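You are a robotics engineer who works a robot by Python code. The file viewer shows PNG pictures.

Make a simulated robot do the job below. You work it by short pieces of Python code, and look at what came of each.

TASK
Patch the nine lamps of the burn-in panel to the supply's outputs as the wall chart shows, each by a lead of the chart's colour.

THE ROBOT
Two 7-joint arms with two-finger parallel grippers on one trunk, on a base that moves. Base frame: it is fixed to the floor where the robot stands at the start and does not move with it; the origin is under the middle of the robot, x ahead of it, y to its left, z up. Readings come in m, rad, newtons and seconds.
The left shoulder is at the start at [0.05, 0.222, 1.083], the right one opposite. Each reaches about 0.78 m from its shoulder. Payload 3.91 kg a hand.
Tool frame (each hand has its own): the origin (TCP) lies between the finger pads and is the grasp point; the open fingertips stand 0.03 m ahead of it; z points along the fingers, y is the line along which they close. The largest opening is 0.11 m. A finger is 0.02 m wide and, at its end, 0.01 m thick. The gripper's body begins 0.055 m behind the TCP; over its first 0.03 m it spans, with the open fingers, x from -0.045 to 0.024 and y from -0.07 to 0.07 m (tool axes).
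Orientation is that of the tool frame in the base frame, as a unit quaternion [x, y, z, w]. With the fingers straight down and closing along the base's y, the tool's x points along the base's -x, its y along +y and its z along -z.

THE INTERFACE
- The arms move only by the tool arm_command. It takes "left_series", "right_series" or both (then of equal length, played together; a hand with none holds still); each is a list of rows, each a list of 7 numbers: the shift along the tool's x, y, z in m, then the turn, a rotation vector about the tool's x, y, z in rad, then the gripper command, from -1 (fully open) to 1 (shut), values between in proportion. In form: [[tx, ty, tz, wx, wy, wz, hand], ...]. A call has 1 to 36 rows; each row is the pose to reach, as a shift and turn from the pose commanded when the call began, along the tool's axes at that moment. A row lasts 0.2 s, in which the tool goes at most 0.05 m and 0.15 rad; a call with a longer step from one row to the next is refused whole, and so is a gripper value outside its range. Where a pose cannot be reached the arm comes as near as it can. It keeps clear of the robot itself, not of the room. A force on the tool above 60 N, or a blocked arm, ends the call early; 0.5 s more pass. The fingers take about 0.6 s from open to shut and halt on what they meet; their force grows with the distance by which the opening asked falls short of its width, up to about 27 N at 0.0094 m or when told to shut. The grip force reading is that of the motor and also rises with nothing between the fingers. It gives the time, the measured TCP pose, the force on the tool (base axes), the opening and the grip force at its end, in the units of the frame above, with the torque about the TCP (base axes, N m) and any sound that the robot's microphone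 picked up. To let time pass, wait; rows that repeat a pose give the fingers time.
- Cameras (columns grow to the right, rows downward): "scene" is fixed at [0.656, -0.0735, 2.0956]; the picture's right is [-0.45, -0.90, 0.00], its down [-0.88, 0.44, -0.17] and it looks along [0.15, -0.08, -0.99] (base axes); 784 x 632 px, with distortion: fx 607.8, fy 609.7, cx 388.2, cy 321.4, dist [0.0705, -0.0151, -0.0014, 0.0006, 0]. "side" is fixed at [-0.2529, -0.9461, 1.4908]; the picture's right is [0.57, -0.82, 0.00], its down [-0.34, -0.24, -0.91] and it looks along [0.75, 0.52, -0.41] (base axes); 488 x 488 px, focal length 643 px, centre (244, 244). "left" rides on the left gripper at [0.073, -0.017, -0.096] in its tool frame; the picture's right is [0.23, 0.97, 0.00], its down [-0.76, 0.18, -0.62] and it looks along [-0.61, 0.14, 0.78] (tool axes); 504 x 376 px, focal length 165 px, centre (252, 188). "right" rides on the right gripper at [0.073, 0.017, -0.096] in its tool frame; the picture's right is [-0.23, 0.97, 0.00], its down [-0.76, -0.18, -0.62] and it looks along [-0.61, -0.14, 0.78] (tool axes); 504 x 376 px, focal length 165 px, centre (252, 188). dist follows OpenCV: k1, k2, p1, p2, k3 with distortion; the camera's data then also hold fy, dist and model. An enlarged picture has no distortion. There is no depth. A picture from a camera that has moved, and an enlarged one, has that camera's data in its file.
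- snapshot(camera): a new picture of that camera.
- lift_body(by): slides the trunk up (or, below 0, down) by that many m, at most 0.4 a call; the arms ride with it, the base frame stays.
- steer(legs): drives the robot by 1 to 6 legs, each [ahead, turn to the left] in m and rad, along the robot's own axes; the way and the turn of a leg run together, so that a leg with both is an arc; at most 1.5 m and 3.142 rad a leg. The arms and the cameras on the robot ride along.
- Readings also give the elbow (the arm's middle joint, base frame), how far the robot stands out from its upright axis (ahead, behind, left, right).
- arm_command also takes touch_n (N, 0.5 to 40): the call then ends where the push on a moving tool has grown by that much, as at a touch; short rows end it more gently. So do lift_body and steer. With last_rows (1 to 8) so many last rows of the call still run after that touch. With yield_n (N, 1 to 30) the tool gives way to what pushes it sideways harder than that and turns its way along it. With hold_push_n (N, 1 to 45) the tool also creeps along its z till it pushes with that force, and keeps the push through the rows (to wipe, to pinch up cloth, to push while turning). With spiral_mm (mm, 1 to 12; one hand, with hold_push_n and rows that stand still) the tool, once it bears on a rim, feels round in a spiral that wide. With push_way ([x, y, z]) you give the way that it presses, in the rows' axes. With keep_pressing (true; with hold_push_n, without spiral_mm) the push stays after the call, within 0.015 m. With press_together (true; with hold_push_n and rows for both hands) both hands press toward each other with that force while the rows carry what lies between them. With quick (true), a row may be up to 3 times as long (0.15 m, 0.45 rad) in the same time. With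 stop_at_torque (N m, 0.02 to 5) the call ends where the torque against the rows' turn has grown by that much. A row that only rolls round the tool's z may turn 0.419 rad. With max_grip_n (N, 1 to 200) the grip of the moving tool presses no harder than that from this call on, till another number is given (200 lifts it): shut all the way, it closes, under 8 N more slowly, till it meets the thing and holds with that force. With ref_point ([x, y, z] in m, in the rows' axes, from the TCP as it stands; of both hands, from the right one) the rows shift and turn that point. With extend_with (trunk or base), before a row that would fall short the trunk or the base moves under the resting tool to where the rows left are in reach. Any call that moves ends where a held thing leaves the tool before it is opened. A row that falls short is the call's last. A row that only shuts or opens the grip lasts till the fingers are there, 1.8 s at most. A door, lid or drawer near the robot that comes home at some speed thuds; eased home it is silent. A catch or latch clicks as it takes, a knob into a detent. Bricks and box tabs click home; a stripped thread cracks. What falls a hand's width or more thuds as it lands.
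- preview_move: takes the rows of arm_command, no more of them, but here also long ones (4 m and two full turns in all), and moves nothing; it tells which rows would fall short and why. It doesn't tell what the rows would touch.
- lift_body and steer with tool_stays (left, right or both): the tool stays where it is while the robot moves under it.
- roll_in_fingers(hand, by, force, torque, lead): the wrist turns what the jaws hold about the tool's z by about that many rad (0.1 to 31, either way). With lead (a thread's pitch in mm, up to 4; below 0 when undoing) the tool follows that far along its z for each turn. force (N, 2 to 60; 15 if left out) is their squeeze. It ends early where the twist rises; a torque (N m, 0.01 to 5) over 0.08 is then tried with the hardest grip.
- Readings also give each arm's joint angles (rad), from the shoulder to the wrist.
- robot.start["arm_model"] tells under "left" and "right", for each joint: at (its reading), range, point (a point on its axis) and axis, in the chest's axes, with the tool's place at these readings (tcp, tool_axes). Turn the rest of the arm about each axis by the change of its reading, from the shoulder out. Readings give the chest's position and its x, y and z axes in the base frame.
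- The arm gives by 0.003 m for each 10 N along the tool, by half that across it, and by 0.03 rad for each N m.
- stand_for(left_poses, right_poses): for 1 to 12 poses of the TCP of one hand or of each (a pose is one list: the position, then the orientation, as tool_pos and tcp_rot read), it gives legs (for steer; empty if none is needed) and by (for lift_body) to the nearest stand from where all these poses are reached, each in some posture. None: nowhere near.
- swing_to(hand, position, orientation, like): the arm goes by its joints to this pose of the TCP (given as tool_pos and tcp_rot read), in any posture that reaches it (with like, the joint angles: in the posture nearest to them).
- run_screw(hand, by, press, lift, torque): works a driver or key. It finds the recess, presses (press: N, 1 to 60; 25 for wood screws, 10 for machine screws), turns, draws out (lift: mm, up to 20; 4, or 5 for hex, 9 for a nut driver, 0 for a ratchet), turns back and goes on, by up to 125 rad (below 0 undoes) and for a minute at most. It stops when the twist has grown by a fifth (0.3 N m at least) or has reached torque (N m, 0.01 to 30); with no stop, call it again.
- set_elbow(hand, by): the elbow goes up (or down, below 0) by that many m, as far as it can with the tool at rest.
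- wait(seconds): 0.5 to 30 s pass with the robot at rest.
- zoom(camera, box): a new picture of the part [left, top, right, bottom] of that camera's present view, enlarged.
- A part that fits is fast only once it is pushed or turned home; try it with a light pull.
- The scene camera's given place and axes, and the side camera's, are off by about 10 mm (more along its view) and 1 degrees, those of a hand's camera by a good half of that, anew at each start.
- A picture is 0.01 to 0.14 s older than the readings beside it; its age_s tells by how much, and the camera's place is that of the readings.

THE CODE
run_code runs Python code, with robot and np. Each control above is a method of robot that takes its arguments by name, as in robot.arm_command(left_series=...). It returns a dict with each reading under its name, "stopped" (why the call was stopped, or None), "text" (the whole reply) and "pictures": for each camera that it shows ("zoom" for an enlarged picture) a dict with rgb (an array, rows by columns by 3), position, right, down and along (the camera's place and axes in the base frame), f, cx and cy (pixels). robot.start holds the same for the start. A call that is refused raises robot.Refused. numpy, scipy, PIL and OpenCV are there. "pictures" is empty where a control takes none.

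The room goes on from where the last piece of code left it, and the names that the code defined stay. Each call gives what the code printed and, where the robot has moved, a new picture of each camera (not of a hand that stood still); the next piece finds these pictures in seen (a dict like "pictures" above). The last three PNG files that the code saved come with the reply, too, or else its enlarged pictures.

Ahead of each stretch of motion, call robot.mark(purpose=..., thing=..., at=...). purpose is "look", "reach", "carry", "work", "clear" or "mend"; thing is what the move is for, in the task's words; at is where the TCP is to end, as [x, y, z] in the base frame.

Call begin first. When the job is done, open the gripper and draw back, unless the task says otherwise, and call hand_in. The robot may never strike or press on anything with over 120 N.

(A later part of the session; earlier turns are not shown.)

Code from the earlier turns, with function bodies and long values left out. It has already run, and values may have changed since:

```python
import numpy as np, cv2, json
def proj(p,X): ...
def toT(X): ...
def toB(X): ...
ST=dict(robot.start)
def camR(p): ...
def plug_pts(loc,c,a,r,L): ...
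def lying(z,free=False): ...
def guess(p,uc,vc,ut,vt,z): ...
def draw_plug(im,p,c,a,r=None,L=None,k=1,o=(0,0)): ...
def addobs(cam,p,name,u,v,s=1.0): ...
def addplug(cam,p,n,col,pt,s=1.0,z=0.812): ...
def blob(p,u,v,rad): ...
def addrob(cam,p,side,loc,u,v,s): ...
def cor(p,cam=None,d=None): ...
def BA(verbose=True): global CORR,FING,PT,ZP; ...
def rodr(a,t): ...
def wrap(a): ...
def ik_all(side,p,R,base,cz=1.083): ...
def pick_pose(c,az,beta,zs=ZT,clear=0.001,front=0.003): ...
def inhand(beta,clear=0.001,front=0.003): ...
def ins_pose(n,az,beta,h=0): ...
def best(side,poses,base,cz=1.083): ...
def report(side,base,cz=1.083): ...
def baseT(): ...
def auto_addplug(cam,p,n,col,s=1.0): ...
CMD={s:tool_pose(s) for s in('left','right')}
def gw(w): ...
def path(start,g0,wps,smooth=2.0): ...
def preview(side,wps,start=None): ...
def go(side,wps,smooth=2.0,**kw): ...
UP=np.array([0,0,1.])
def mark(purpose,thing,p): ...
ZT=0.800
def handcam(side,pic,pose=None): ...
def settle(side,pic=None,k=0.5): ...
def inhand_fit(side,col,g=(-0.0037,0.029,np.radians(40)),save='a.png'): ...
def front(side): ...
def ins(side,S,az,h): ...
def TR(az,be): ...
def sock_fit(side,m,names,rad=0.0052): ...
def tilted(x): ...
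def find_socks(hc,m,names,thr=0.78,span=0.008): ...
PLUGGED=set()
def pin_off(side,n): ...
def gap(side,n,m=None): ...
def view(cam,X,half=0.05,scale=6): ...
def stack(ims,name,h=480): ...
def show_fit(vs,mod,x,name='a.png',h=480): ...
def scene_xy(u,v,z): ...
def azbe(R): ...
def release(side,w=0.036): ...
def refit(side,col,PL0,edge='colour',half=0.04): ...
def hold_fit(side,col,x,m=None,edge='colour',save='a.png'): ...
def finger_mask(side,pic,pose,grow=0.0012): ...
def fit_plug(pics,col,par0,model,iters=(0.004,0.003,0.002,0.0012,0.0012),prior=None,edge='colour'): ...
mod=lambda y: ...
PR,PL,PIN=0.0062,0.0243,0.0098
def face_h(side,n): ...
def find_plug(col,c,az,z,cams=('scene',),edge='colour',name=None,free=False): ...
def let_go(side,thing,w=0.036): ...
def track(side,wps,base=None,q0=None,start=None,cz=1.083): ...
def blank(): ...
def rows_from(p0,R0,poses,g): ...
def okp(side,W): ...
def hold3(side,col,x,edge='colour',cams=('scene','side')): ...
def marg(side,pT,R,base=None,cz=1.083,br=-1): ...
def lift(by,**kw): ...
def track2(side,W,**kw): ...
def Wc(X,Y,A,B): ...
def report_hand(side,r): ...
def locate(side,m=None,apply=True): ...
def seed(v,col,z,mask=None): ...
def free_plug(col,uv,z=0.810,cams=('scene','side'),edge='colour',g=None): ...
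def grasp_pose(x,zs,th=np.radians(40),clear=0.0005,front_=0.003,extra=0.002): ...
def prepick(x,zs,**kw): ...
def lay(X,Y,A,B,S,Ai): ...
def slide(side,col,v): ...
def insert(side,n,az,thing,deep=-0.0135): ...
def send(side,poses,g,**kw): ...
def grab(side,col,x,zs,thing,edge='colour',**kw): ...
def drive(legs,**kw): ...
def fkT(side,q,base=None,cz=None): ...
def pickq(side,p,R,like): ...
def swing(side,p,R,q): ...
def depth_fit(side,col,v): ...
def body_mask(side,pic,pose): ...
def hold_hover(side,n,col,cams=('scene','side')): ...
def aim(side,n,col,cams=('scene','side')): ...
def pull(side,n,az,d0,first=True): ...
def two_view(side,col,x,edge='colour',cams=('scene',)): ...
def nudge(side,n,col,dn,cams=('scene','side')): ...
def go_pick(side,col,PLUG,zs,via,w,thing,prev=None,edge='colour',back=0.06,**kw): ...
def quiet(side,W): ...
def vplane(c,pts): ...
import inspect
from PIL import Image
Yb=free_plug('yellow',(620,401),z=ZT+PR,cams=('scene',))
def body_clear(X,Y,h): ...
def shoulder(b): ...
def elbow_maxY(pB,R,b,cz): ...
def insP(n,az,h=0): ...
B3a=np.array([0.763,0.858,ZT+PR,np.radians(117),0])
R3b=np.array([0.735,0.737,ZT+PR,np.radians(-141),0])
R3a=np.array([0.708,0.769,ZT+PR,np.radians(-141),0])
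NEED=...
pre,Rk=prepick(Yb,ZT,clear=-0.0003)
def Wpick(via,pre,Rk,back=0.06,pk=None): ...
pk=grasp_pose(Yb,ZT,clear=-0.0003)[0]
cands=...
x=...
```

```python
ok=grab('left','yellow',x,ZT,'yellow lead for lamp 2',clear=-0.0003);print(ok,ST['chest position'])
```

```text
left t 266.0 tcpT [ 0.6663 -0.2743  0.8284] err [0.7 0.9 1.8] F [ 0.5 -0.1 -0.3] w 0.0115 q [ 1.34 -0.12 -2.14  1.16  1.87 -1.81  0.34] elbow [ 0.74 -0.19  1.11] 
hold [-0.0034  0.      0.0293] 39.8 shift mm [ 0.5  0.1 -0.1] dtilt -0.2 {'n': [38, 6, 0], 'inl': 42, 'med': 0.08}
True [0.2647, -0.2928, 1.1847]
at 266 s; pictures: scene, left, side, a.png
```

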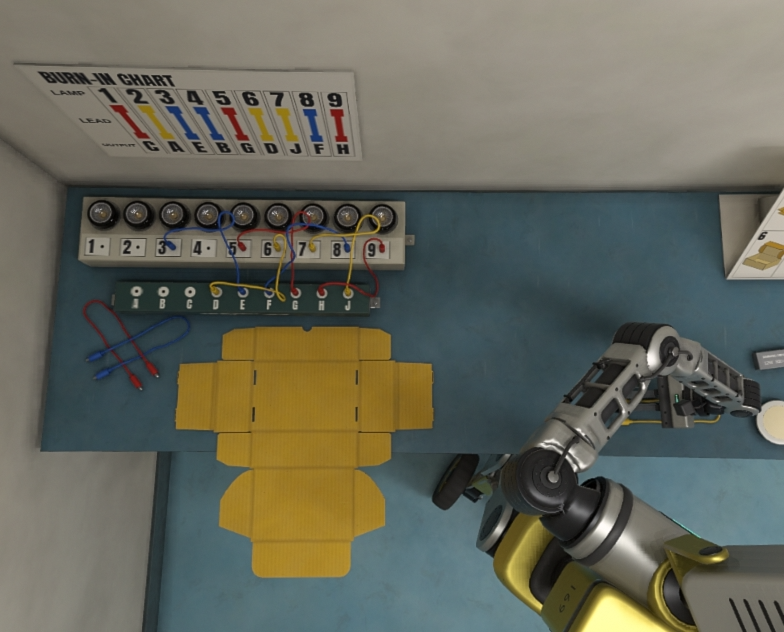

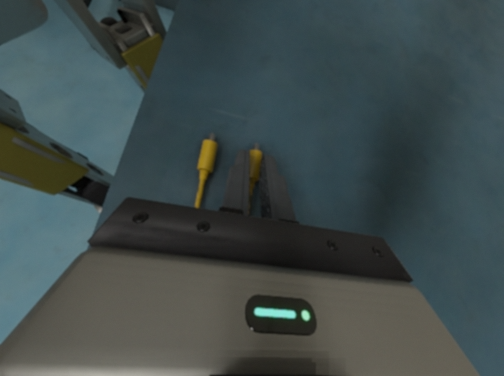

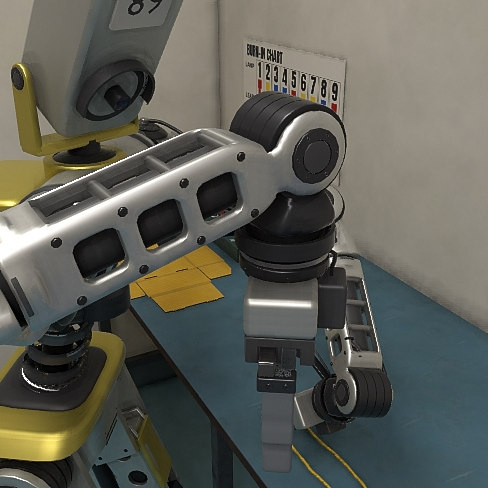

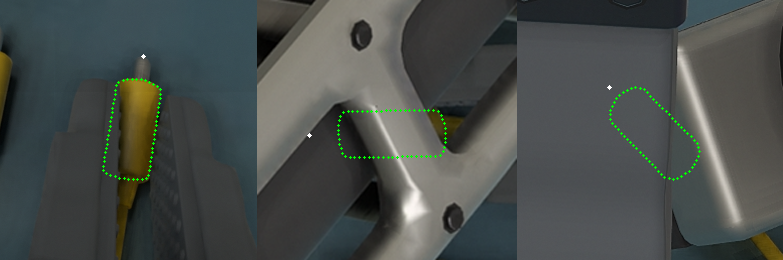

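```python
blank()
SL=(0.165,0.472,np.radians(-35));print(body_clear(*SL),shoulder(SL))
def reframe(pT,az,b_from,b_to):
    d=np.array(pT[:2])-b_from[:2];a=b_to[2]-b_from[2];c,s=np.cos(a),np.sin(a)
    return [b_to[0]+c*d[0]-s*d[1],b_to[1]+s*d[0]+c*d[1],pT[2]],az+np.degrees(a)
cpT,caz=reframe([0.67,0.585,1.22],100,np.array(SL),np.array(baseT()));print(np.round(cpT,3),caz)
p,R=CMD['left']
opts={'a':[(p+0.07*UP,R,None,0.6),(toB([0.72,-0.20,1.02]),TR(100,25),None,1),(toB([0.80,-0.10,1.15]),TR(105,-10),None,1),(toB(cpT),TR(caz,-35),None,0.8)],
      'b':[(p+0.07*UP,R,None,0.6),(toB([0.74,-0.18,1.02]),TR(115,20),None,1),(toB([0.83,-0.08,1.15]),TR(115,-15),None,1),(toB(cpT),TR(caz,-35),None,0.8)]}
for k,W in opts.items():
    print(k,quiet('left',W));o=track2('left',W)
qc=o[-1][0]
hov,Rh=ins('left',PT['A'],np.radians(-30),0.0185)
Wl=lay(0.68,0.595,100,-35,0.68,150)
o=track('left',Wl,base=SL,q0=qc,start=(toB([0.67,0.585,1.22]),TR(100,-35)),cz=1.185)
poses,_=path((toB([0.67,0.585,1.22]),TR(100,-35)),1,Wl)
print([tuple(np.round(elbow_maxY(a,b,SL,1.185),2)) for a,b in poses[::2]])
```

```text
0.03291838374120677 [0.3334 0.6253]
[ 0.871 -0.023  1.22 ] 100.76270666377752
a (True, 16, 'h')
cost 2.2 min margin 0.08 end q [ 1.02  1.67 -0.39  1.89  2.11 -1.59 -0.37] elbow [0.69 0.26 1.21]
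b (True, 17, 'h')
cost 2.3 min margin 0.08 end q [ 0.59  1.39  0.26  1.89  1.93 -1.85 -0.25] elbow [0.73 0.23 1.15]
cost 0.9 min margin 0.13 end q [-0.01  0.92  0.53  1.17  1.16 -1.12 -0.62] elbow [0.49 0.82 1.01]
[(np.float64(0.37), np.float64(0.88)), (np.float64(0.37), np.float64(0.89)), (np.float64(0.37), np.float64(0.89)), (np.float64(0.37), np.float64(0.9)), (np.float64(0.39), np.float64(0.91)), (np.float64(0.43), np.float64(0.9)), (np.float64(0.48), np.float64(0.89)), (np.float64(0.51), np.float64(0.87)), (np.float64(0.51), np.float64(0.87))]
at 266 s; pictures: scene, side
```

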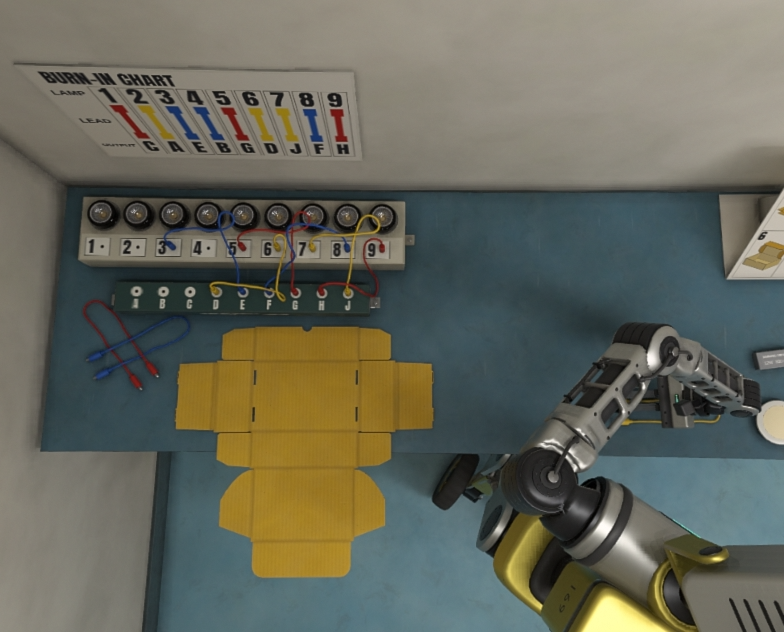

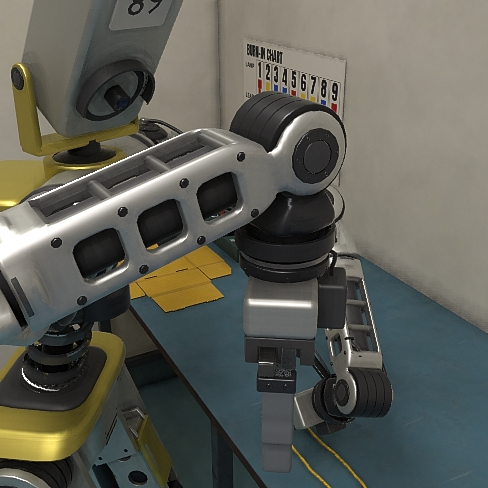

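```python
blank()
CARRY=[0.72,0.585,1.205]
cpT,caz=reframe(CARRY,102,np.array(SL),np.array(baseT()));print(np.round(cpT,3),caz)
p,R=CMD['left']
W=[(p+0.07*UP,R,None,0.6),(toB([0.74,-0.20,1.02]),TR(103,22),None,1),(toB([0.84,-0.11,1.14]),TR(106,-12),None,0.9),(toB(cpT),TR(caz,-35),None,0.7)]
o=track2('left',W)
if okp('left',W):
    mark('carry','yellow lead to output A',W[-1][0]);r=go('left',W)
```

```text
[ 0.921 -0.022  1.205] 102.76270666377752
cost 1.7 min margin 0.2 end q [ 1.04  1.52 -0.4   1.74  1.95 -1.65 -0.41] elbow [0.73 0.24 1.19]
17 rows; step 1 : every row is in reach
left t 269.9 tcpT [ 0.9227 -0.0231  1.2037] err [ 2.  -0.7 -1.3] F [-0.   0.2 -1.5] w 0.0115 q [ 2.09  1.55 -1.5   1.74  1.99 -1.6  -0.44] elbow [0.72 0.25 1.2 ]
at 270 s; pictures: scene, left, side
```

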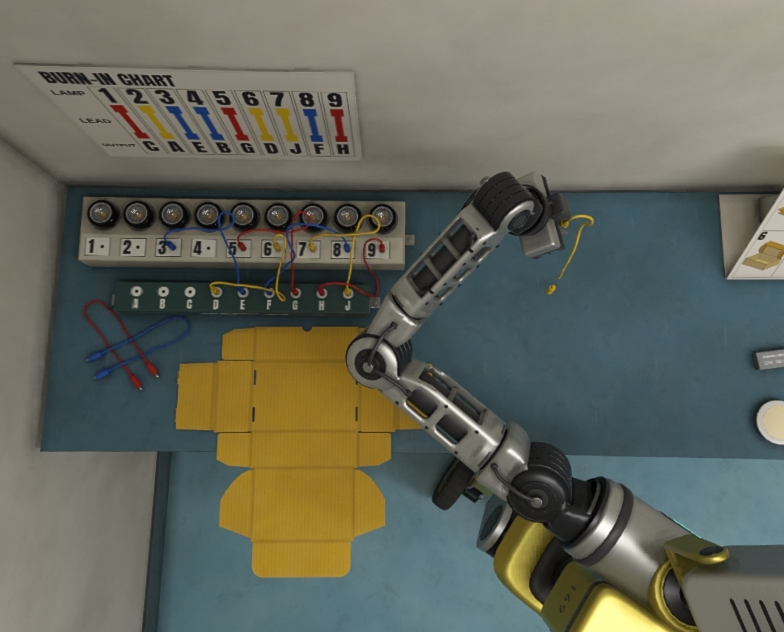

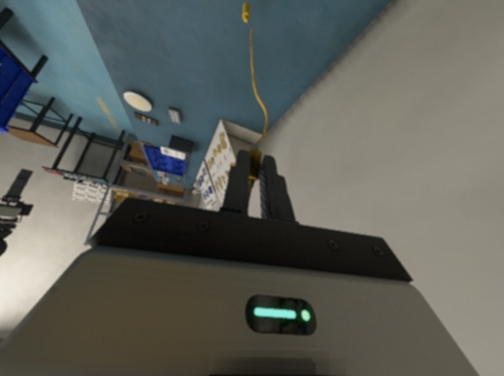

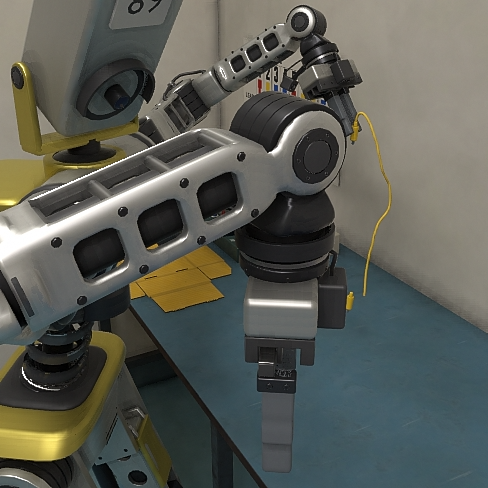

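```python
a=robot.zoom(camera='side',box=[310,240,410,340])['pictures']['zoom']['rgb'];b=robot.zoom(camera='scene',box=[510,200,610,300])['pictures']['zoom']['rgb'];c=robot.zoom(camera='left',box=[200,0,300,100])['pictures']['zoom']['rgb']
stack([a,b,c],'a.png',400)
print(robot.start['text'][:1500])
print({k:v for k,v in ST.items() if 'out' in k or 'stands' in k})
```

```text
t: 0.0
left_tool_pos: [0.3994, -0.0528, 0.9992]
left_tcp_rot: [0.0, 1.0, 0.0, 0.0]
left_ft_force: [-0.3, -0.2, 0.6]
left_torque: [0.01, 0.02, 0.0]
left_grip_width: 0.1098
left_gripper_force: 0.0
left_joint angles: [1.628, 0.054, -1.285, 1.492, 1.607, -1.864, 1.45]
left_elbow: [0.3465, 0.2182, 1.104]
right_tool_pos: [0.306, -0.3525, 1.0635]
right_tcp_rot: [0.0, 1.0, 0.0, 0.0]
right_ft_force: [-0.2, -0.5, 0.5]
right_torque: [-0.02, 0.0, 0.05]
right_grip_width: 0.1101
right_gripper_force: 0.1
right_joint angles: [-0.07, 1.854, 0.532, 2.073, -1.091, 1.812, -2.492]
right_elbow: [0.0764, -0.507, 1.1753]
trunk travel left (down, up): [-0.325, 0.157]
robot x, y, heading: [0.0003, -0.0041, -0.0]
stands out: [0.445, 0.293, 0.293, 0.575]
chest position: [-0.0008, -0.0006, 1.0815]
chest axes: [[1.0, 0.0, 0.0], [0.0, 1.0, 0.0], [0.0, 0.0, 1.0]]
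{'stands out': [0.42, 0.293, 0.571, 0.573], "left joints allow a turn about the tool's z of": [2.443, -3.316], 'left hand out of reach, approached as far as the arm can': 'row 2 (row 2: joint 1 at its end (1 is at the shoulder); short by 0.009 m and 0.017 rad)'}
at 274 s; pictures: a.png
```

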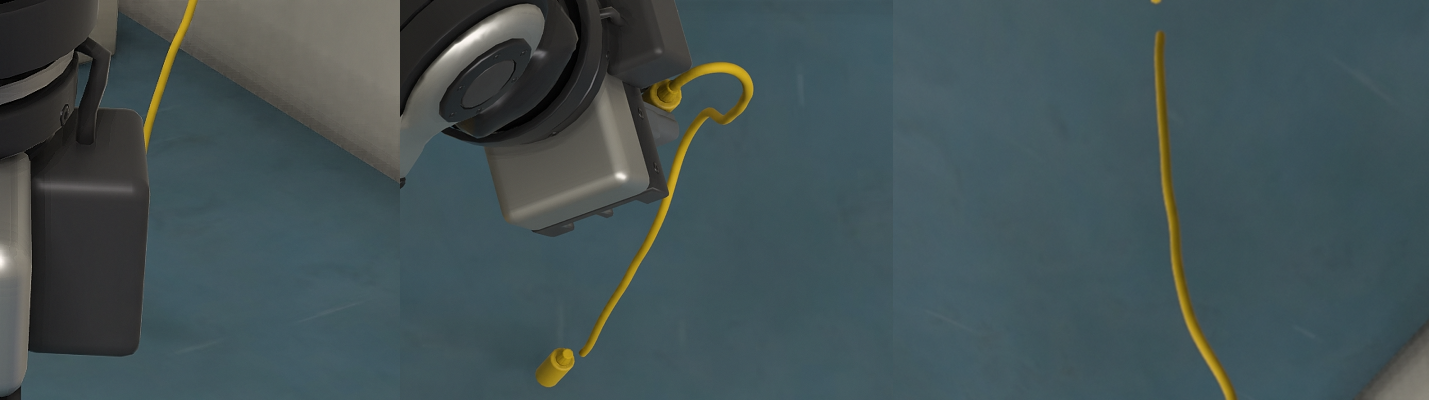

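```python
import time
ims=[]
for i in range(8):
    ims.append(robot.zoom(camera='scene',box=[520,250,590,320])['pictures']['zoom']['rgb']);time.sleep(0.17)
stack(ims,'a.png',200)
```

```text
at 278 s; pictures: a.png
```

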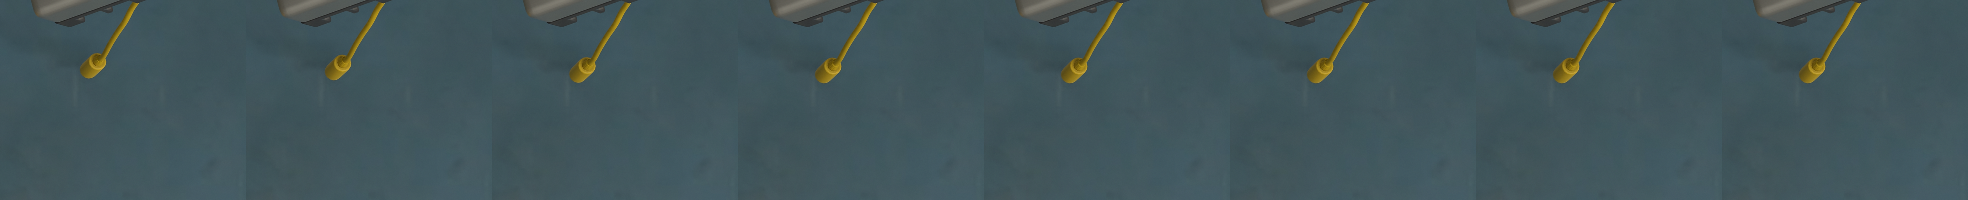

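```python
blank()
def roll(b,legs,n=25):
    out=[np.array(b,float)]
    for a,t in legs:
        for i in range(n):
            X,Y,h=out[-1];hm=h+t/n/2;out.append(np.array([X+a/n*np.cos(hm),Y+a/n*np.sin(hm),h+t/n]))
    return np.array(out)
def hipX(b):
    c,s=np.cos(b[2]),np.sin(b[2]);return max(b[0]+x*c-y*s for x,y in[(0.06,0.18),(0.08,0.16),(-0.135,0.18),(0.06,-0.18)])
from scipy.optimize import least_squares
b0=np.array(baseT())
def res(v):
    P=roll(b0,[(v[0],v[1]),(v[2],v[3]),(v[4],v[5])],12);e=P[-1]-SL
    cl=np.array([body_clear(*b) for b in P[:-4]])
    return np.r_[e*[100,100,30],np.maximum(0.05-cl,0)*30,np.maximum(0.075-P[:,0],0)*30,(P[24][1]-0.55)*3,v[0]*0.5,v[2]*0.5,v[5]*0.3]
s=least_squares(res,[-0.5,-0.85,-0.28,0.0,0.13,0.85]);v=s.x;LEGS=[(v[0],v[1]),(v[2],v[3]),(v[4],v[5])];print(np.round(LEGS,3))
P=roll(b0,LEGS,8)
for b in P: print(b[:2].round(3),round(np.degrees(b[2])),'card',round(body_clear(*b),3),'hipX',round(hipX(b),3),'leg',round(np.hypot(b[0]-0.65,b[1]-0.0),2))
```

```text
[[-0.758 -1.129]
 [-0.019  1.154]
 [ 0.109 -0.038]]
[ 0.367 -0.143] -34 card 0.17 hipX 0.523 leg 0.32
[ 0.293 -0.084] -42 card 0.143 hipX 0.46 leg 0.37
[ 0.227 -0.016] -50 card 0.119 hipX 0.404 leg 0.42
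[0.172 0.062] -59 card 0.083 hipX 0.357 leg 0.48
[0.129 0.146] -67 card 0.065 hipX 0.318 leg 0.54
[0.097 0.235] -75 card 0.056 hipX 0.287 leg 0.6
[0.079 0.328] -83 card 0.056 hipX 0.265 leg 0.66
[0.074 0.422] -91 card 0.063 hipX 0.256 leg 0.71
[0.082 0.517] -99 card 0.057 hipX 0.28 leg 0.77
[0.082 0.519] -91 card 0.056 hipX 0.263 leg 0.77
[0.082 0.522] -82 card 0.05 hipX 0.268 leg 0.77
[0.081 0.524] -74 card 0.052 hipX 0.271 leg 0.77
[0.08  0.526] -66 card 0.064 hipX 0.269 leg 0.78
[0.079 0.528] -58 card 0.08 hipX 0.263 leg 0.78
[0.078 0.53 ] -49 card 0.102 hipX 0.254 leg 0.78
[0.076 0.532] -41 card 0.126 hipX 0.242 leg 0.78
[0.074 0.533] -33 card 0.146 hipX 0.228 leg 0.78
[0.086 0.526] -33 card 0.132 hipX 0.24 leg 0.77
[0.097 0.518] -33 card 0.118 hipX 0.252 leg 0.76
[0.109 0.511] -34 card 0.104 hipX 0.264 leg 0.74
[0.12  0.503] -34 card 0.09 hipX 0.276 leg 0.73
[0.131 0.496] -34 card 0.076 hipX 0.287 leg 0.72
[0.142 0.488] -34 card 0.061 hipX 0.299 leg 0.7
[0.154 0.48 ] -35 card 0.047 hipX 0.311 leg 0.69
[0.165 0.472] -35 card 0.033 hipX 0.322 leg 0.68
at 278 s; pictures: none, as the robot has not moved
```

```python
LEGS=[(-0.565,-0.875),(-0.195,-0.03)]
P=roll(np.array(baseT()),LEGS,8);print(P[8].round(3),P[-1].round(3),np.degrees(P[-1][2]),min(body_clear(*b) for b in P))
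mark('carry','yellow lead to output A',toB(CARRY))
r=drive(LEGS);print(baseT(),ST['stands out'])
```

```text
[ 0.088  0.328 -1.473] [ 0.072  0.522 -1.503] -86.08997379556195 0.047699413548373426
t 283.1 stopped None baseT [0.0647 0.5302] -85.5 chest z 1.1864
['stops so far: 2']
(0.06468611994607243, 0.5302212706845344, np.float64(-1.4915534956881962)) [0.42, 0.293, 0.571, 0.573]
at 283 s; pictures: scene, right, left, side
```

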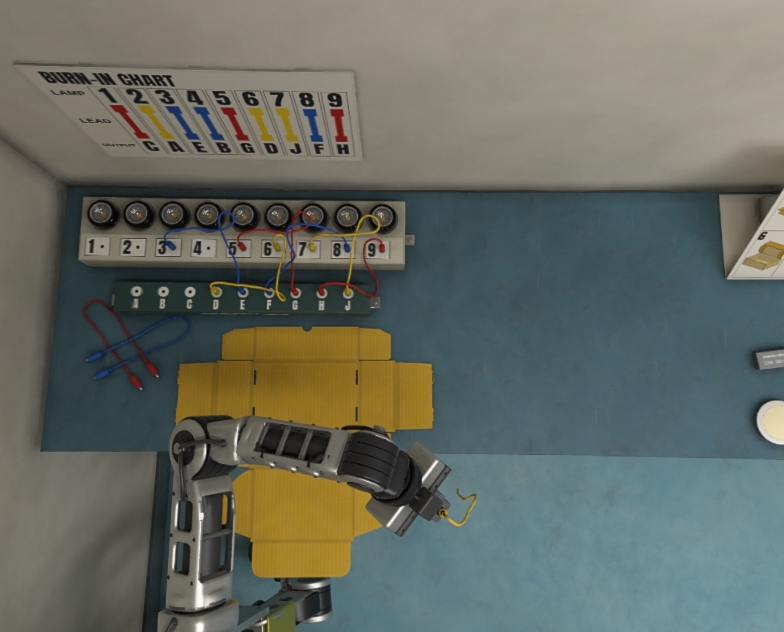

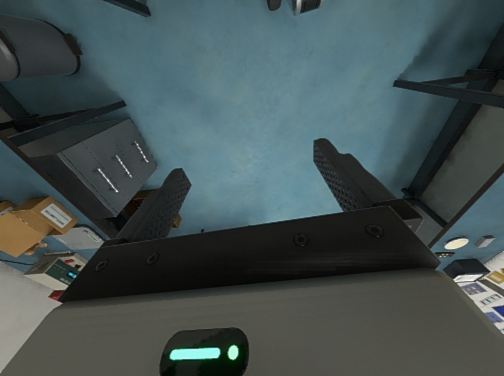

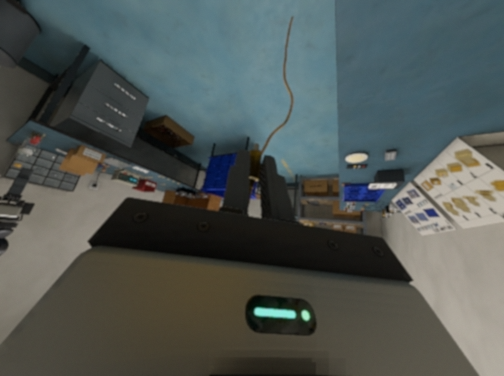

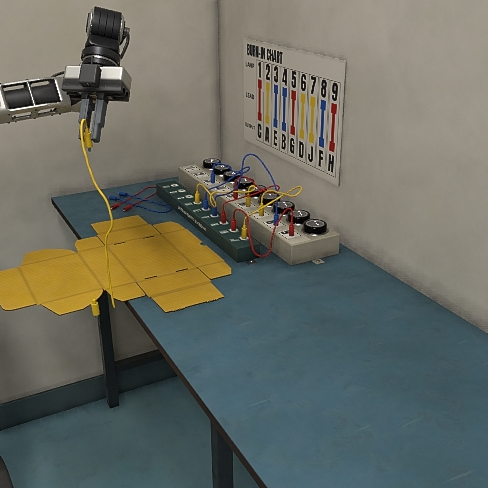

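```python
blank()
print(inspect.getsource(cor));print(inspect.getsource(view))
pic=cor('side',seen['side']) if len(inspect.signature(cor).parameters)>1 else cor(seen['side'])
print({k:v for k,v in pic.items() if k!='rgb'} if isinstance(pic,dict) else pic)
```

```text
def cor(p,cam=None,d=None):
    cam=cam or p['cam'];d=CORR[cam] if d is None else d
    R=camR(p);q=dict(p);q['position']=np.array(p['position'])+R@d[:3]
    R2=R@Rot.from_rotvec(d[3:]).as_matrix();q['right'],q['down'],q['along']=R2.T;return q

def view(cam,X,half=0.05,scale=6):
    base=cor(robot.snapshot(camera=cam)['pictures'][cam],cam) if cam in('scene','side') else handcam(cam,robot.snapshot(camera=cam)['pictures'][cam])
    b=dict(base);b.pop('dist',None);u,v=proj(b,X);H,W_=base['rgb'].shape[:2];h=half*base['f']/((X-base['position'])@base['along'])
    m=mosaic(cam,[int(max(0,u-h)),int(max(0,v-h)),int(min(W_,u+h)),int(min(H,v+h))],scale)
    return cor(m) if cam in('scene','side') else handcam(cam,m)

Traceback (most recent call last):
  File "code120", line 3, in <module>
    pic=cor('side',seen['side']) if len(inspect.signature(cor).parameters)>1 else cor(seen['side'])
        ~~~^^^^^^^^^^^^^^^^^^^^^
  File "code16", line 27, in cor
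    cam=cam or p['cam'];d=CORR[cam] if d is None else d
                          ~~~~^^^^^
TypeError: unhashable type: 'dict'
at 283 s; pictures: none, as the robot has not moved
```

```python
blank()
ps=cor(robot.snapshot(camera='side')['pictures']['side'],'side');pc=cor(robot.snapshot(camera='scene')['pictures']['scene'],'scene')
Image.fromarray(ps['rgb'][200:380,30:210]).resize((540,540)).save('a.png');Image.fromarray(pc['rgb'][440:560,400:520]).resize((480,480)).save('b.png')
s=least_squares(lambda X:np.r_[np.array(proj(ps,X))-[113,305],np.array(proj(pc,X))-[457,488]],toB([0.47,0.1,0.9]));print(toT(s.x),s.fun)
```

```text
[0.493  0.1004 0.8728] [ 1.1798 -0.0386 -0.3726  1.146 ]
at 287 s; pictures: a.png, b.png
```

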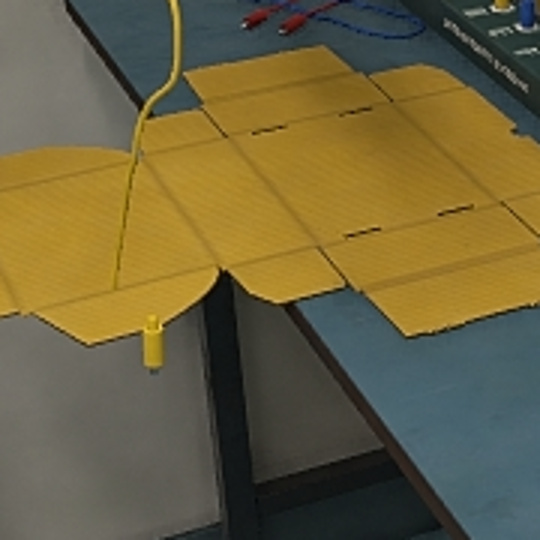

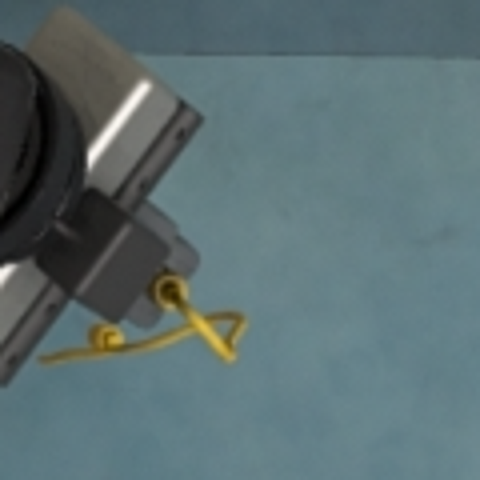

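```python
blank()
b0=np.array(baseT());eT=toT(ST['left_elbow']);d=eT[:2]-b0[:2];er=np.array([d@[np.cos(b0[2]),np.sin(b0[2])],d@[-np.sin(b0[2]),np.cos(b0[2])]]);print(er)
def elY(b): return b[1]+er[0]*np.sin(b[2])+er[1]*np.cos(b[2])
def res(v):
    P=roll(b0,[(v[0],v[1]),(v[2],v[3])],12);sh=shoulder(P[-1])
    cl=np.array([body_clear(*b) for b in P]);ey=np.array([elY(b) for b in P])
    return np.r_[(sh-[0.338,0.625])*10,np.maximum(0.034-cl,0)*100,np.maximum(ey-0.872,0)*100,np.maximum(0.05-P[:,0],0)*30,v[0]*0.6,(P[-1][2]-np.radians(-36))*0.5]
for v0 in([-0.03,0.6,0.16,0.25],[0,0.75,0.12,0.1]):
    v=least_squares(res,v0).x;P=roll(b0,[(v[0],v[1]),(v[2],v[3])],12)
    print(v.round(3),P[12].round(3),P[-1].round(3),np.degrees(P[-1][2]).round(1),shoulder(P[-1]).round(3),'card',round(min(body_clear(*b) for b in P),3),'elbowY',round(max(elY(b) for b in P),3))
```

```text
[0.0722 0.5185]
[-0.139  0.055  0.229  0.798] [ 0.05   0.668 -1.437] [ 0.163  0.476 -0.639] -36.6 [0.336 0.625] card 0.034 elbowY 0.85
[-0.038  0.688  0.148  0.2  ] [ 0.049  0.564 -0.804] [ 0.162  0.468 -0.603] -34.6 [0.329 0.623] card 0.034 elbowY 0.872
at 287 s; pictures: none, as the robot has not moved
```

```python
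blank()
mark('carry','yellow lead to output A',toB(CARRY))
r=drive([(-0.028,0.695)])
b0=np.array(baseT())
def res(v):
    P=roll(b0,[(v[0],v[1])],12);sh=shoulder(P[-1])
    cl=np.array([body_clear(*b) for b in P]);ey=np.array([elY(b) for b in P])
    return np.r_[(sh-[0.338,0.625])*10,np.maximum(0.036-cl,0)*100,np.maximum(ey-0.872,0)*100,(P[-1][2]-np.radians(-36))*0.5]
v=least_squares(res,[0.14,0.18]).x;P=roll(b0,[tuple(v)],12);print(v,P[-1],shoulder(P[-1]),max(elY(b) for b in P))
if not r.get('stopped'): r=drive([tuple(v)])
print(baseT(),shoulder(baseT()),body_clear(*baseT()),toT(ST['left_elbow']),toT(CMD['left'][0]),azbe(CMD['left'][1]))
```

```text
t 293.3 stopped stopped in leg 1: the robot was blocked (the scanner: something stands in the base's way); the commanded pose is now the measured one baseT [0.0552 0.5519] -51.2 chest z 1.1871
['stops so far: 3', "stopped in leg 1: the robot was blocked (the scanner: something stands in the base's way); the commanded pose is now the measured one"]
[0.1392 0.3243] [ 0.1584  0.4593 -0.5692] [0.3203 0.6195] 0.8571428069852902
(0.05523652215156597, 0.5518921059596699, np.float64(-0.8935534956881963)) [0.2597 0.6522] 0.12870994640717884 [0.5049 0.8199 1.203 ] [0.6163 0.501  1.203 ] (np.float64(85.41750374855332), np.float64(-35.25846967167275))
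at 293 s; pictures: scene, right, left, side
```

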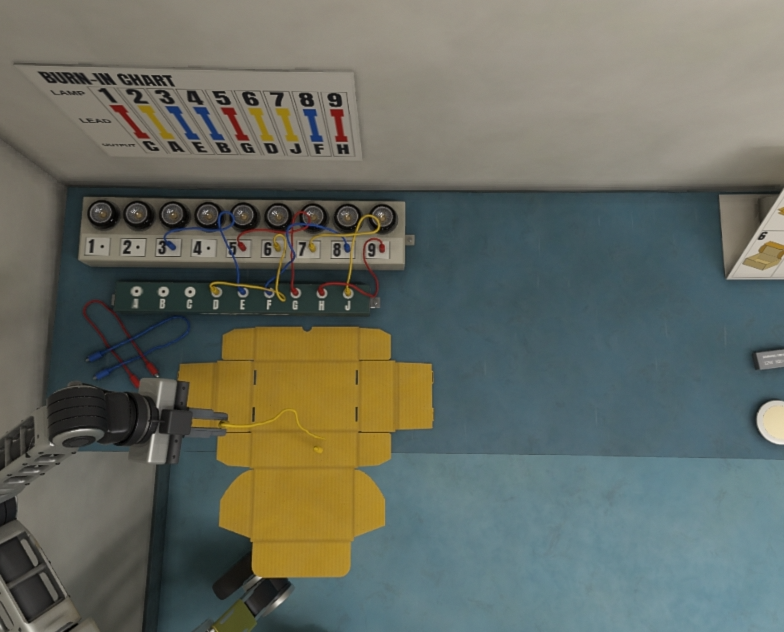

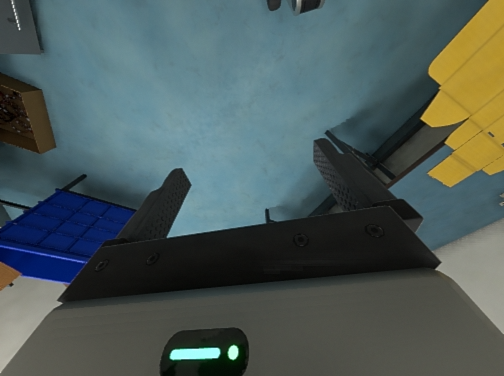

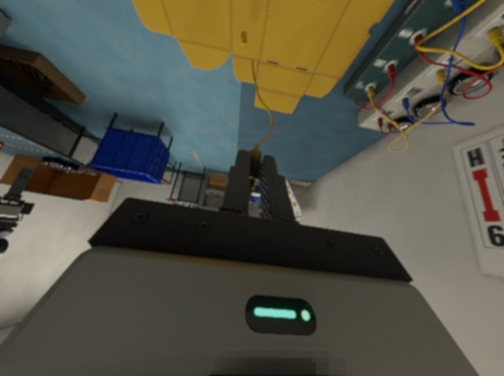

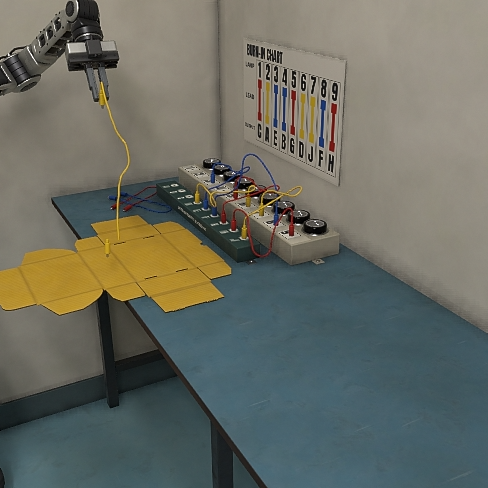

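```python
blank()
b0=np.array(baseT())
def res(v):
    P=roll(b0,[(v[0],v[1]),(v[2],v[3])],12);sh=shoulder(P[-1])
    cl=np.array([body_clear(*b) for b in P]);ey=np.array([elY(b) for b in P])
    return np.r_[(sh-[0.338,0.625])*10,np.maximum(0.036-cl,0)*100,np.maximum(ey-0.872,0)*100,max(0.02-v[0],0)*30,(P[-1][2]-np.radians(-36))*0.5]
v=least_squares(res,[0.04,0.2,0.1,0.08]).x;L=[(v[0],v[1]),(v[2],v[3])];P=roll(b0,L,12);print(v,P[-1],shoulder(P[-1]),max(elY(b) for b in P),body_clear(*P[-1]))
if max(elY(b) for b in P)<0.88 and body_clear(*P[-1])>0.032:
    mark('carry','yellow lead to output A',toB(CARRY));r=drive(L)
print(baseT(),shoulder(baseT()),body_clear(*baseT()),toT(ST['left_elbow']),toT(CMD['left'][0]),azbe(CMD['left'][1]))
```

```text
[0.02   0.1546 0.1148 0.1396] [ 0.1589  0.4662 -0.5993] [0.3255 0.6215] 0.8720164008033431 0.03592352029794542
t 295.7 stopped None baseT [0.1611 0.4636] -34.2 chest z 1.1867
['stops so far: 3']
(0.1610688195867187, 0.4635693749126888, np.float64(-0.5965534956881962)) [0.3273 0.6193] 0.03292469588179123 [0.51   0.8498 1.2032] [0.7112 0.5814 1.2028] (np.float64(102.66844333543173), np.float64(-35.286885093323725))
at 296 s; pictures: scene, right, left, side
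```

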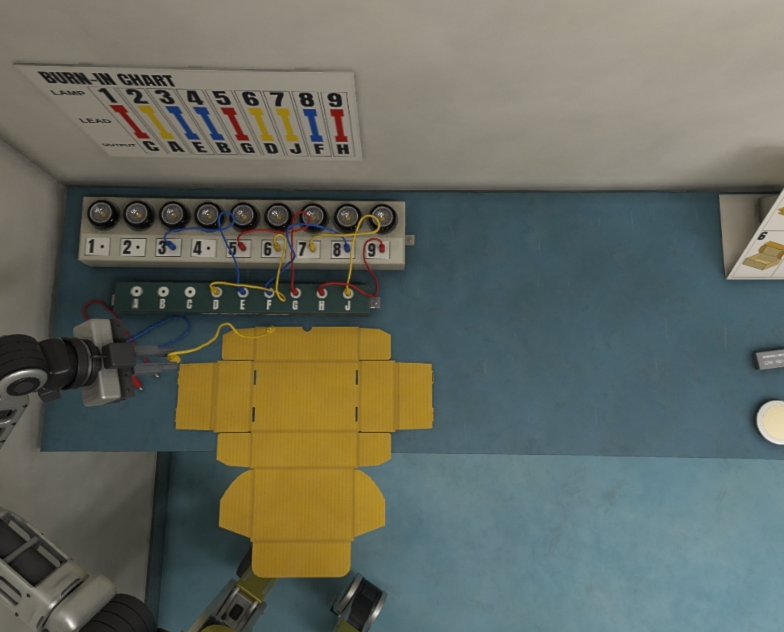

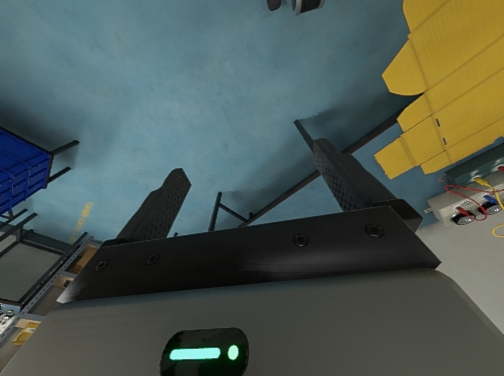

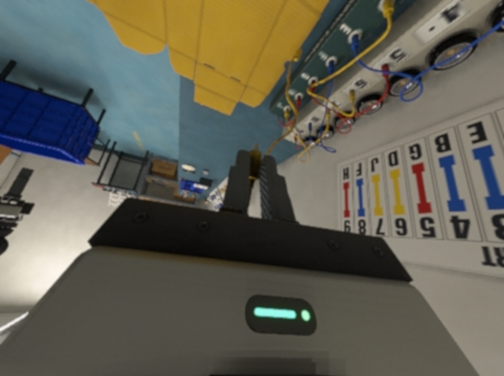

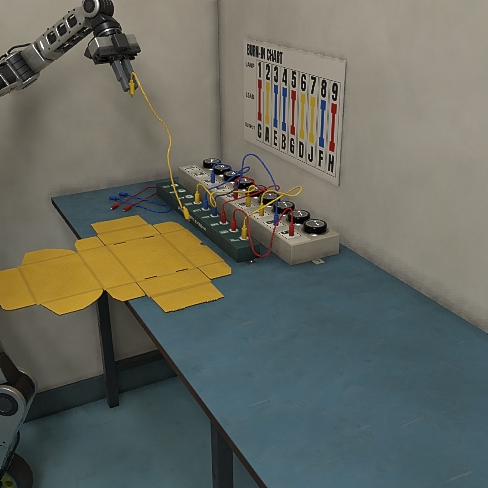

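```python
a=robot.zoom(camera='scene',box=[130,500,400,632])['pictures']['zoom']['rgb']
ims=[]
for i in range(6):
    ims.append(robot.snapshot(camera='side')['pictures']['side']['rgb'][150:270,100:220]);time.sleep(0.2)
stack([a],'a.png',500);stack(ims,'b.png',240)
hov,Rh=ins('left',PT['A'],np.radians(-30),0.0185)
W=[(toB([0.725,0.595,1.11]),TR(106,-35),None,0.5),(toB([0.79,0.68,1.01]),TR(128,-40),None,0.8),(hov+0.035*UP,Rh,None,0.8),(hov,Rh,None,0.4)]
print(quiet('left',W),quiet('left',W+[(*ins('left',PT['A'],np.radians(-30),-0.0135),None,0.3)]));track2('left',W)
poses,_=path(CMD['left'],1,W);print([round(float(elbow_maxY(a,b,baseT(),1.187)[1]),3) for a,b in poses])
print([(k,np.round(elbow_maxY(*NEED[k],baseT(),1.187),3)) for k in NEED])
```

```text
(True, 16, 'h') (True, 19, 'h')
cost 1005.3 min margin 0.31 end q [ 0.04  0.94  0.48  1.11  1.18 -1.1  -0.66] elbow [0.49 0.81 1.02]
[0.866, 0.869, 0.873, 0.876, 0.879, 0.884, 0.888, 0.89, 0.89, 0.887, 0.882, 0.875, 0.866, 0.86, 0.857, 0.856]
[('1@20', array([0.574, 0.766])), ('1@30', array([0.577, 0.747])), ('2@20', array([0.556, 0.762])), ('4@0', array([0.537, 0.737])), ('A-30', array([0.524, 0.853])), ('A0', array([0.48 , 0.856])), ('C-30', array([0.487, 0.836])), ('B3a', array([0.571, 0.735])), ('R3a', array([0.617,   nan])), ('R3b', array([0.627,   nan]))]
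at 301 s; pictures: scene, side, a.png, b.png
```

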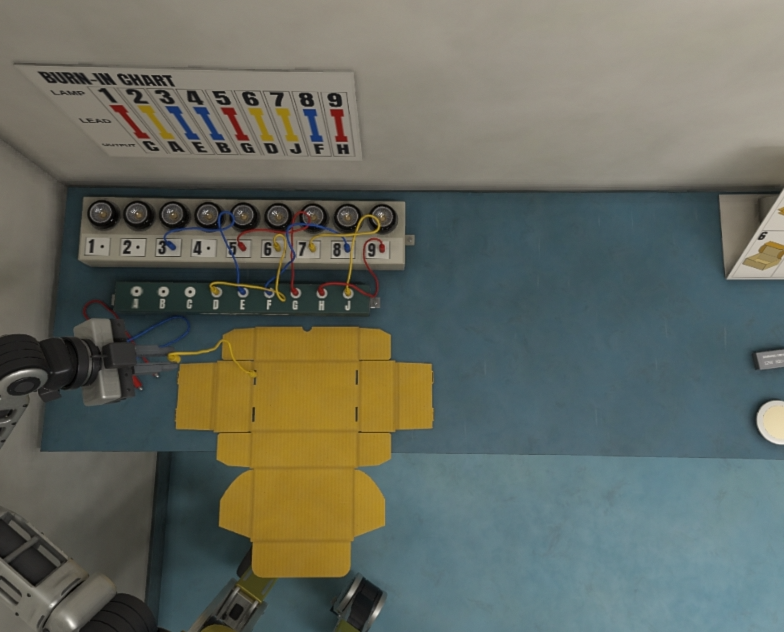

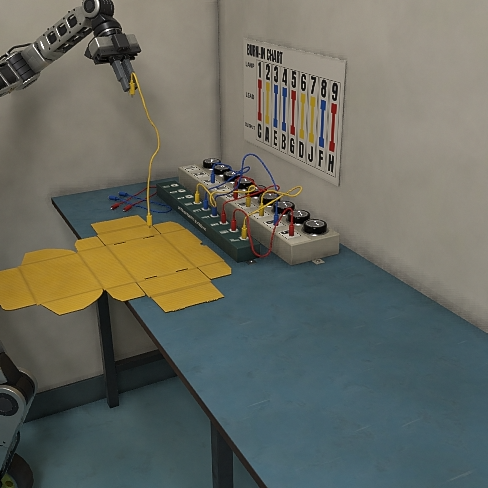

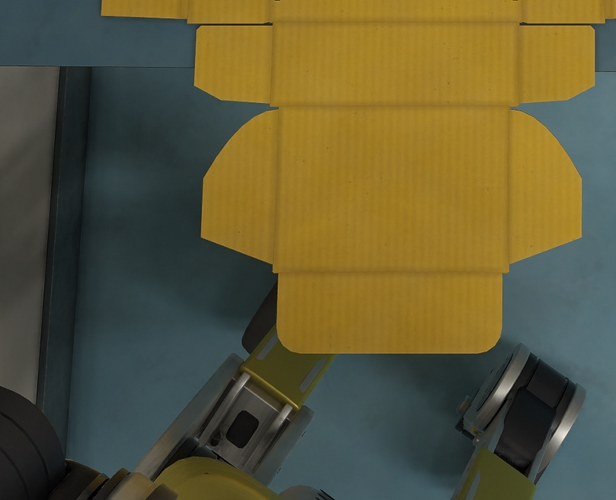

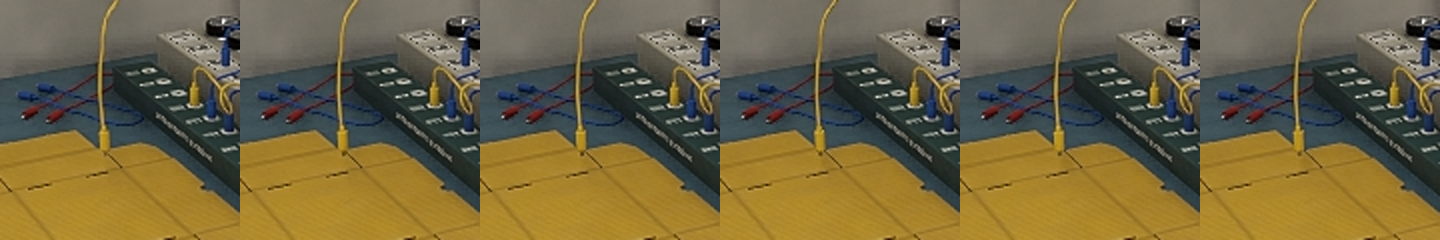

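```python
mark('carry','yellow lead to output A',hov);r=go('left',W)
if not r.get('stopped'):
    settle('left',k=0.7);m,obs=aim('left','A','yellow')
```

```text
left t 304.3 tcpT [0.8803 0.7796 0.8914] err [1.5 1.  0.6] F [0.6 0.9 0. ] w 0.0116 q [ 1.57  1.5  -2.19  1.07  2.53 -0.48 -0.93] elbow [0.52 0.84 1.17] 
Traceback (most recent call last):
  File "code126", line 3, in <module>
    settle('left',k=0.7);m,obs=aim('left','A','yellow')
                               ~~~^^^^^^^^^^^^^^^^^^^^^
  File "code88", line 20, in aim
    m,obs=locate(side);hold_hover(side,n,col,cams);pin_off(side,n);return m,obs
          ~~~~~~^^^^^^
  File "code59", line 17, in locate
    m=m or mosaic(side,[0,20,504,230],4)
           ~~~~~~^^^^^^^^^^^^^^^^^^^^^^^
  File "code12", line 17, in mosaic
    z=P(robot.zoom(camera=cam,box=[x0,y0,x0+tw,y0+thh]))
TypeError: 'numpy.ndarray' object is not callable
at 304 s; pictures: scene, left, side, 1772_zoom.png
```

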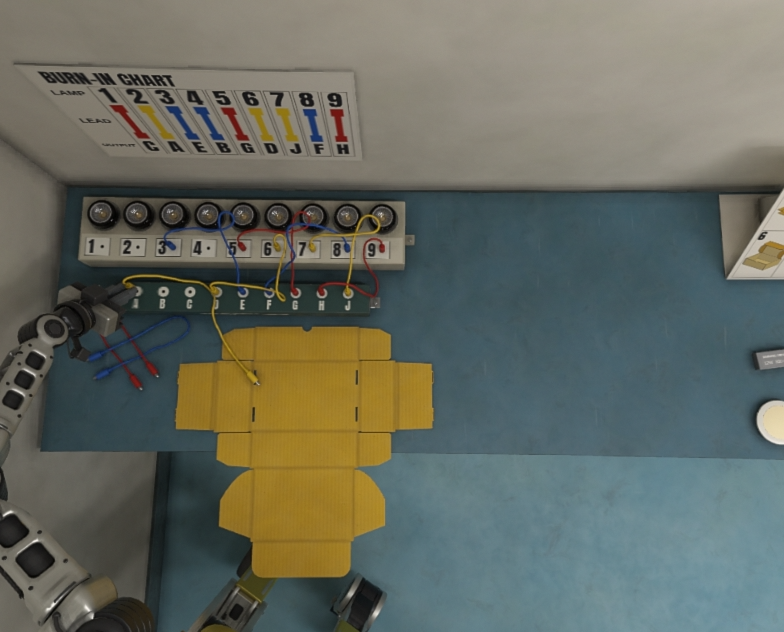

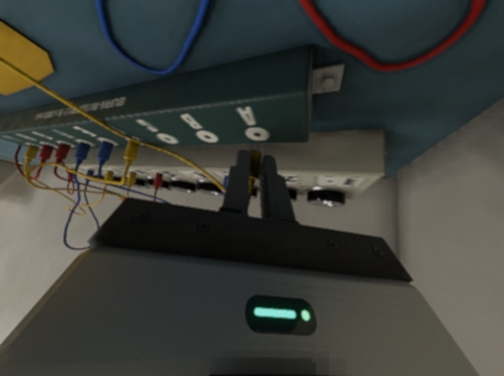

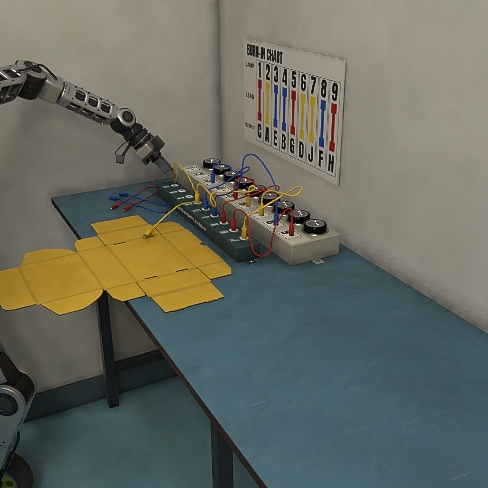

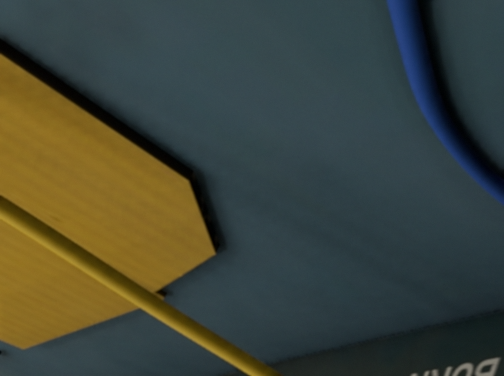

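```python
import linecache,re,types
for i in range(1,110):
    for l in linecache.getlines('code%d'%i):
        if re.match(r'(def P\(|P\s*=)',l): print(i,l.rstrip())
mine={'P','res','roll','card','cp_','shoulder','s','a','b','c','d','v','L','o','er','ps','pc','h','X','Y','out','ims','opts','cands','x','ok','LEGS','NEED','hipX','elY','insP','reframe','Wpick','Wl','qc','b0','eT','e','k','p','R','r','pic','W','pre','Rk','pk','via','poses','hd','sy','f','nme','i','v0','SL','CARRY','cpT','caz','Ya','Yb'}
import dis
def gl(co):
    s_={i.argval for i in dis.get_instructions(co) if i.opname=='LOAD_GLOBAL'}
    for c_ in co.co_consts:
        if isinstance(c_,types.CodeType): s_|=gl(c_)
    return s_
for n_,f_ in list(globals().items()):
    if isinstance(f_,types.FunctionType) and f_.__code__.co_filename.startswith('code') and int(f_.__code__.co_filename[4:])<103:
        u_=gl(f_.__code__)&mine
        if u_: print(n_,u_)
blank()
```

```text
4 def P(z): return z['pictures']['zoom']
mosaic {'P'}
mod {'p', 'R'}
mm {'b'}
at 304 s; pictures: none, as the robot has not moved
```

```python
def P(z): return z['pictures']['zoom']
m,obs=aim('left','A','yellow')
a=robot.zoom(camera='scene',box=[100,240,300,400])['pictures']['zoom']['rgb'];b=robot.zoom(camera='side',box=[135,145,235,245])['pictures']['zoom']['rgb']
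stack([a,b],'b.png',520)
```

```text
locate 1ABC res 0.4 dp mm [-0.1  0.3 -0.7]
hover fit mm [ 0.8 -2.   0.3] dtilt -0.5 n -23.3 {'n': [38, 41, 48], 'inl': 106, 'med': 0.1}
tip - socket mm [ 2.8 -0.1  7.6] axis [ 0.0071 -0.0034 -1.    ]
at 304 s; pictures: a.png, b.png
```

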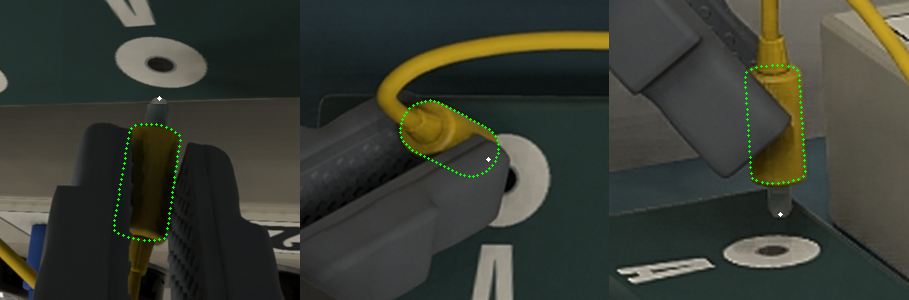

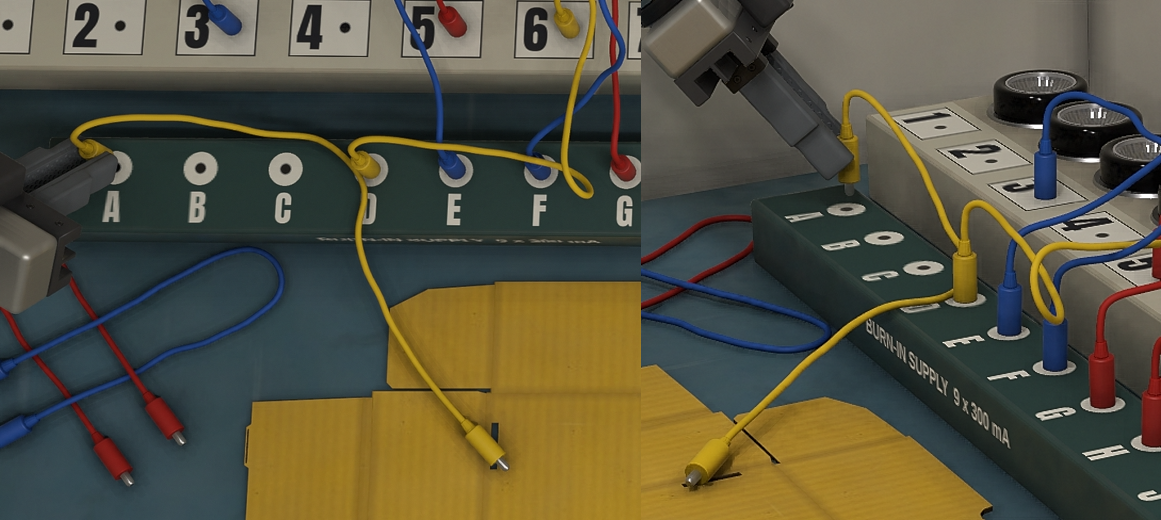

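```python
ok=insert('left','A',np.radians(-30),'yellow lead in output A');print(ok)
blank()
```

```text
left t 305.9 tcpT [0.8775 0.7785 0.878 ] err [ 0.2 -1.   2.7] F [-1.3  2.1  5.2] w 0.0115 q [ 1.49  1.49 -2.14  1.07  2.59 -0.46 -0.97] elbow [0.52 0.84 1.17] 
face at 4.8
left t 307.4 tcpT [0.879  0.7782 0.8735] err [ 1.8 -1.4 13.7] F [-2.6  1.1 22.9] w 0.0115 q [ 1.43  1.48 -2.12  1.05  2.7  -0.43 -1.06] elbow [0.53 0.84 1.17] ['heard: snap']
locate BC res 0.8 dp mm [-1.9  0.2 -1.7]
face - socket mm [ 0.8 -1.3 -0.9]
left t 308.5 tcpT [0.8778 0.7786 0.8728] err [ 0.5 -1.  -2.2] F [ 5.4  0.8 -6.6] w 0.0115 q [ 1.48  1.49 -2.13  1.08  2.56 -0.44 -0.95] elbow [0.52 0.84 1.17] 
locate 1BC res 0.5 dp mm [-0.7 -0.2  0.2]
face - socket mm [-0.  -0.8 -0.4]
HOLDS
True
at 308 s; pictures: scene, left, side
```

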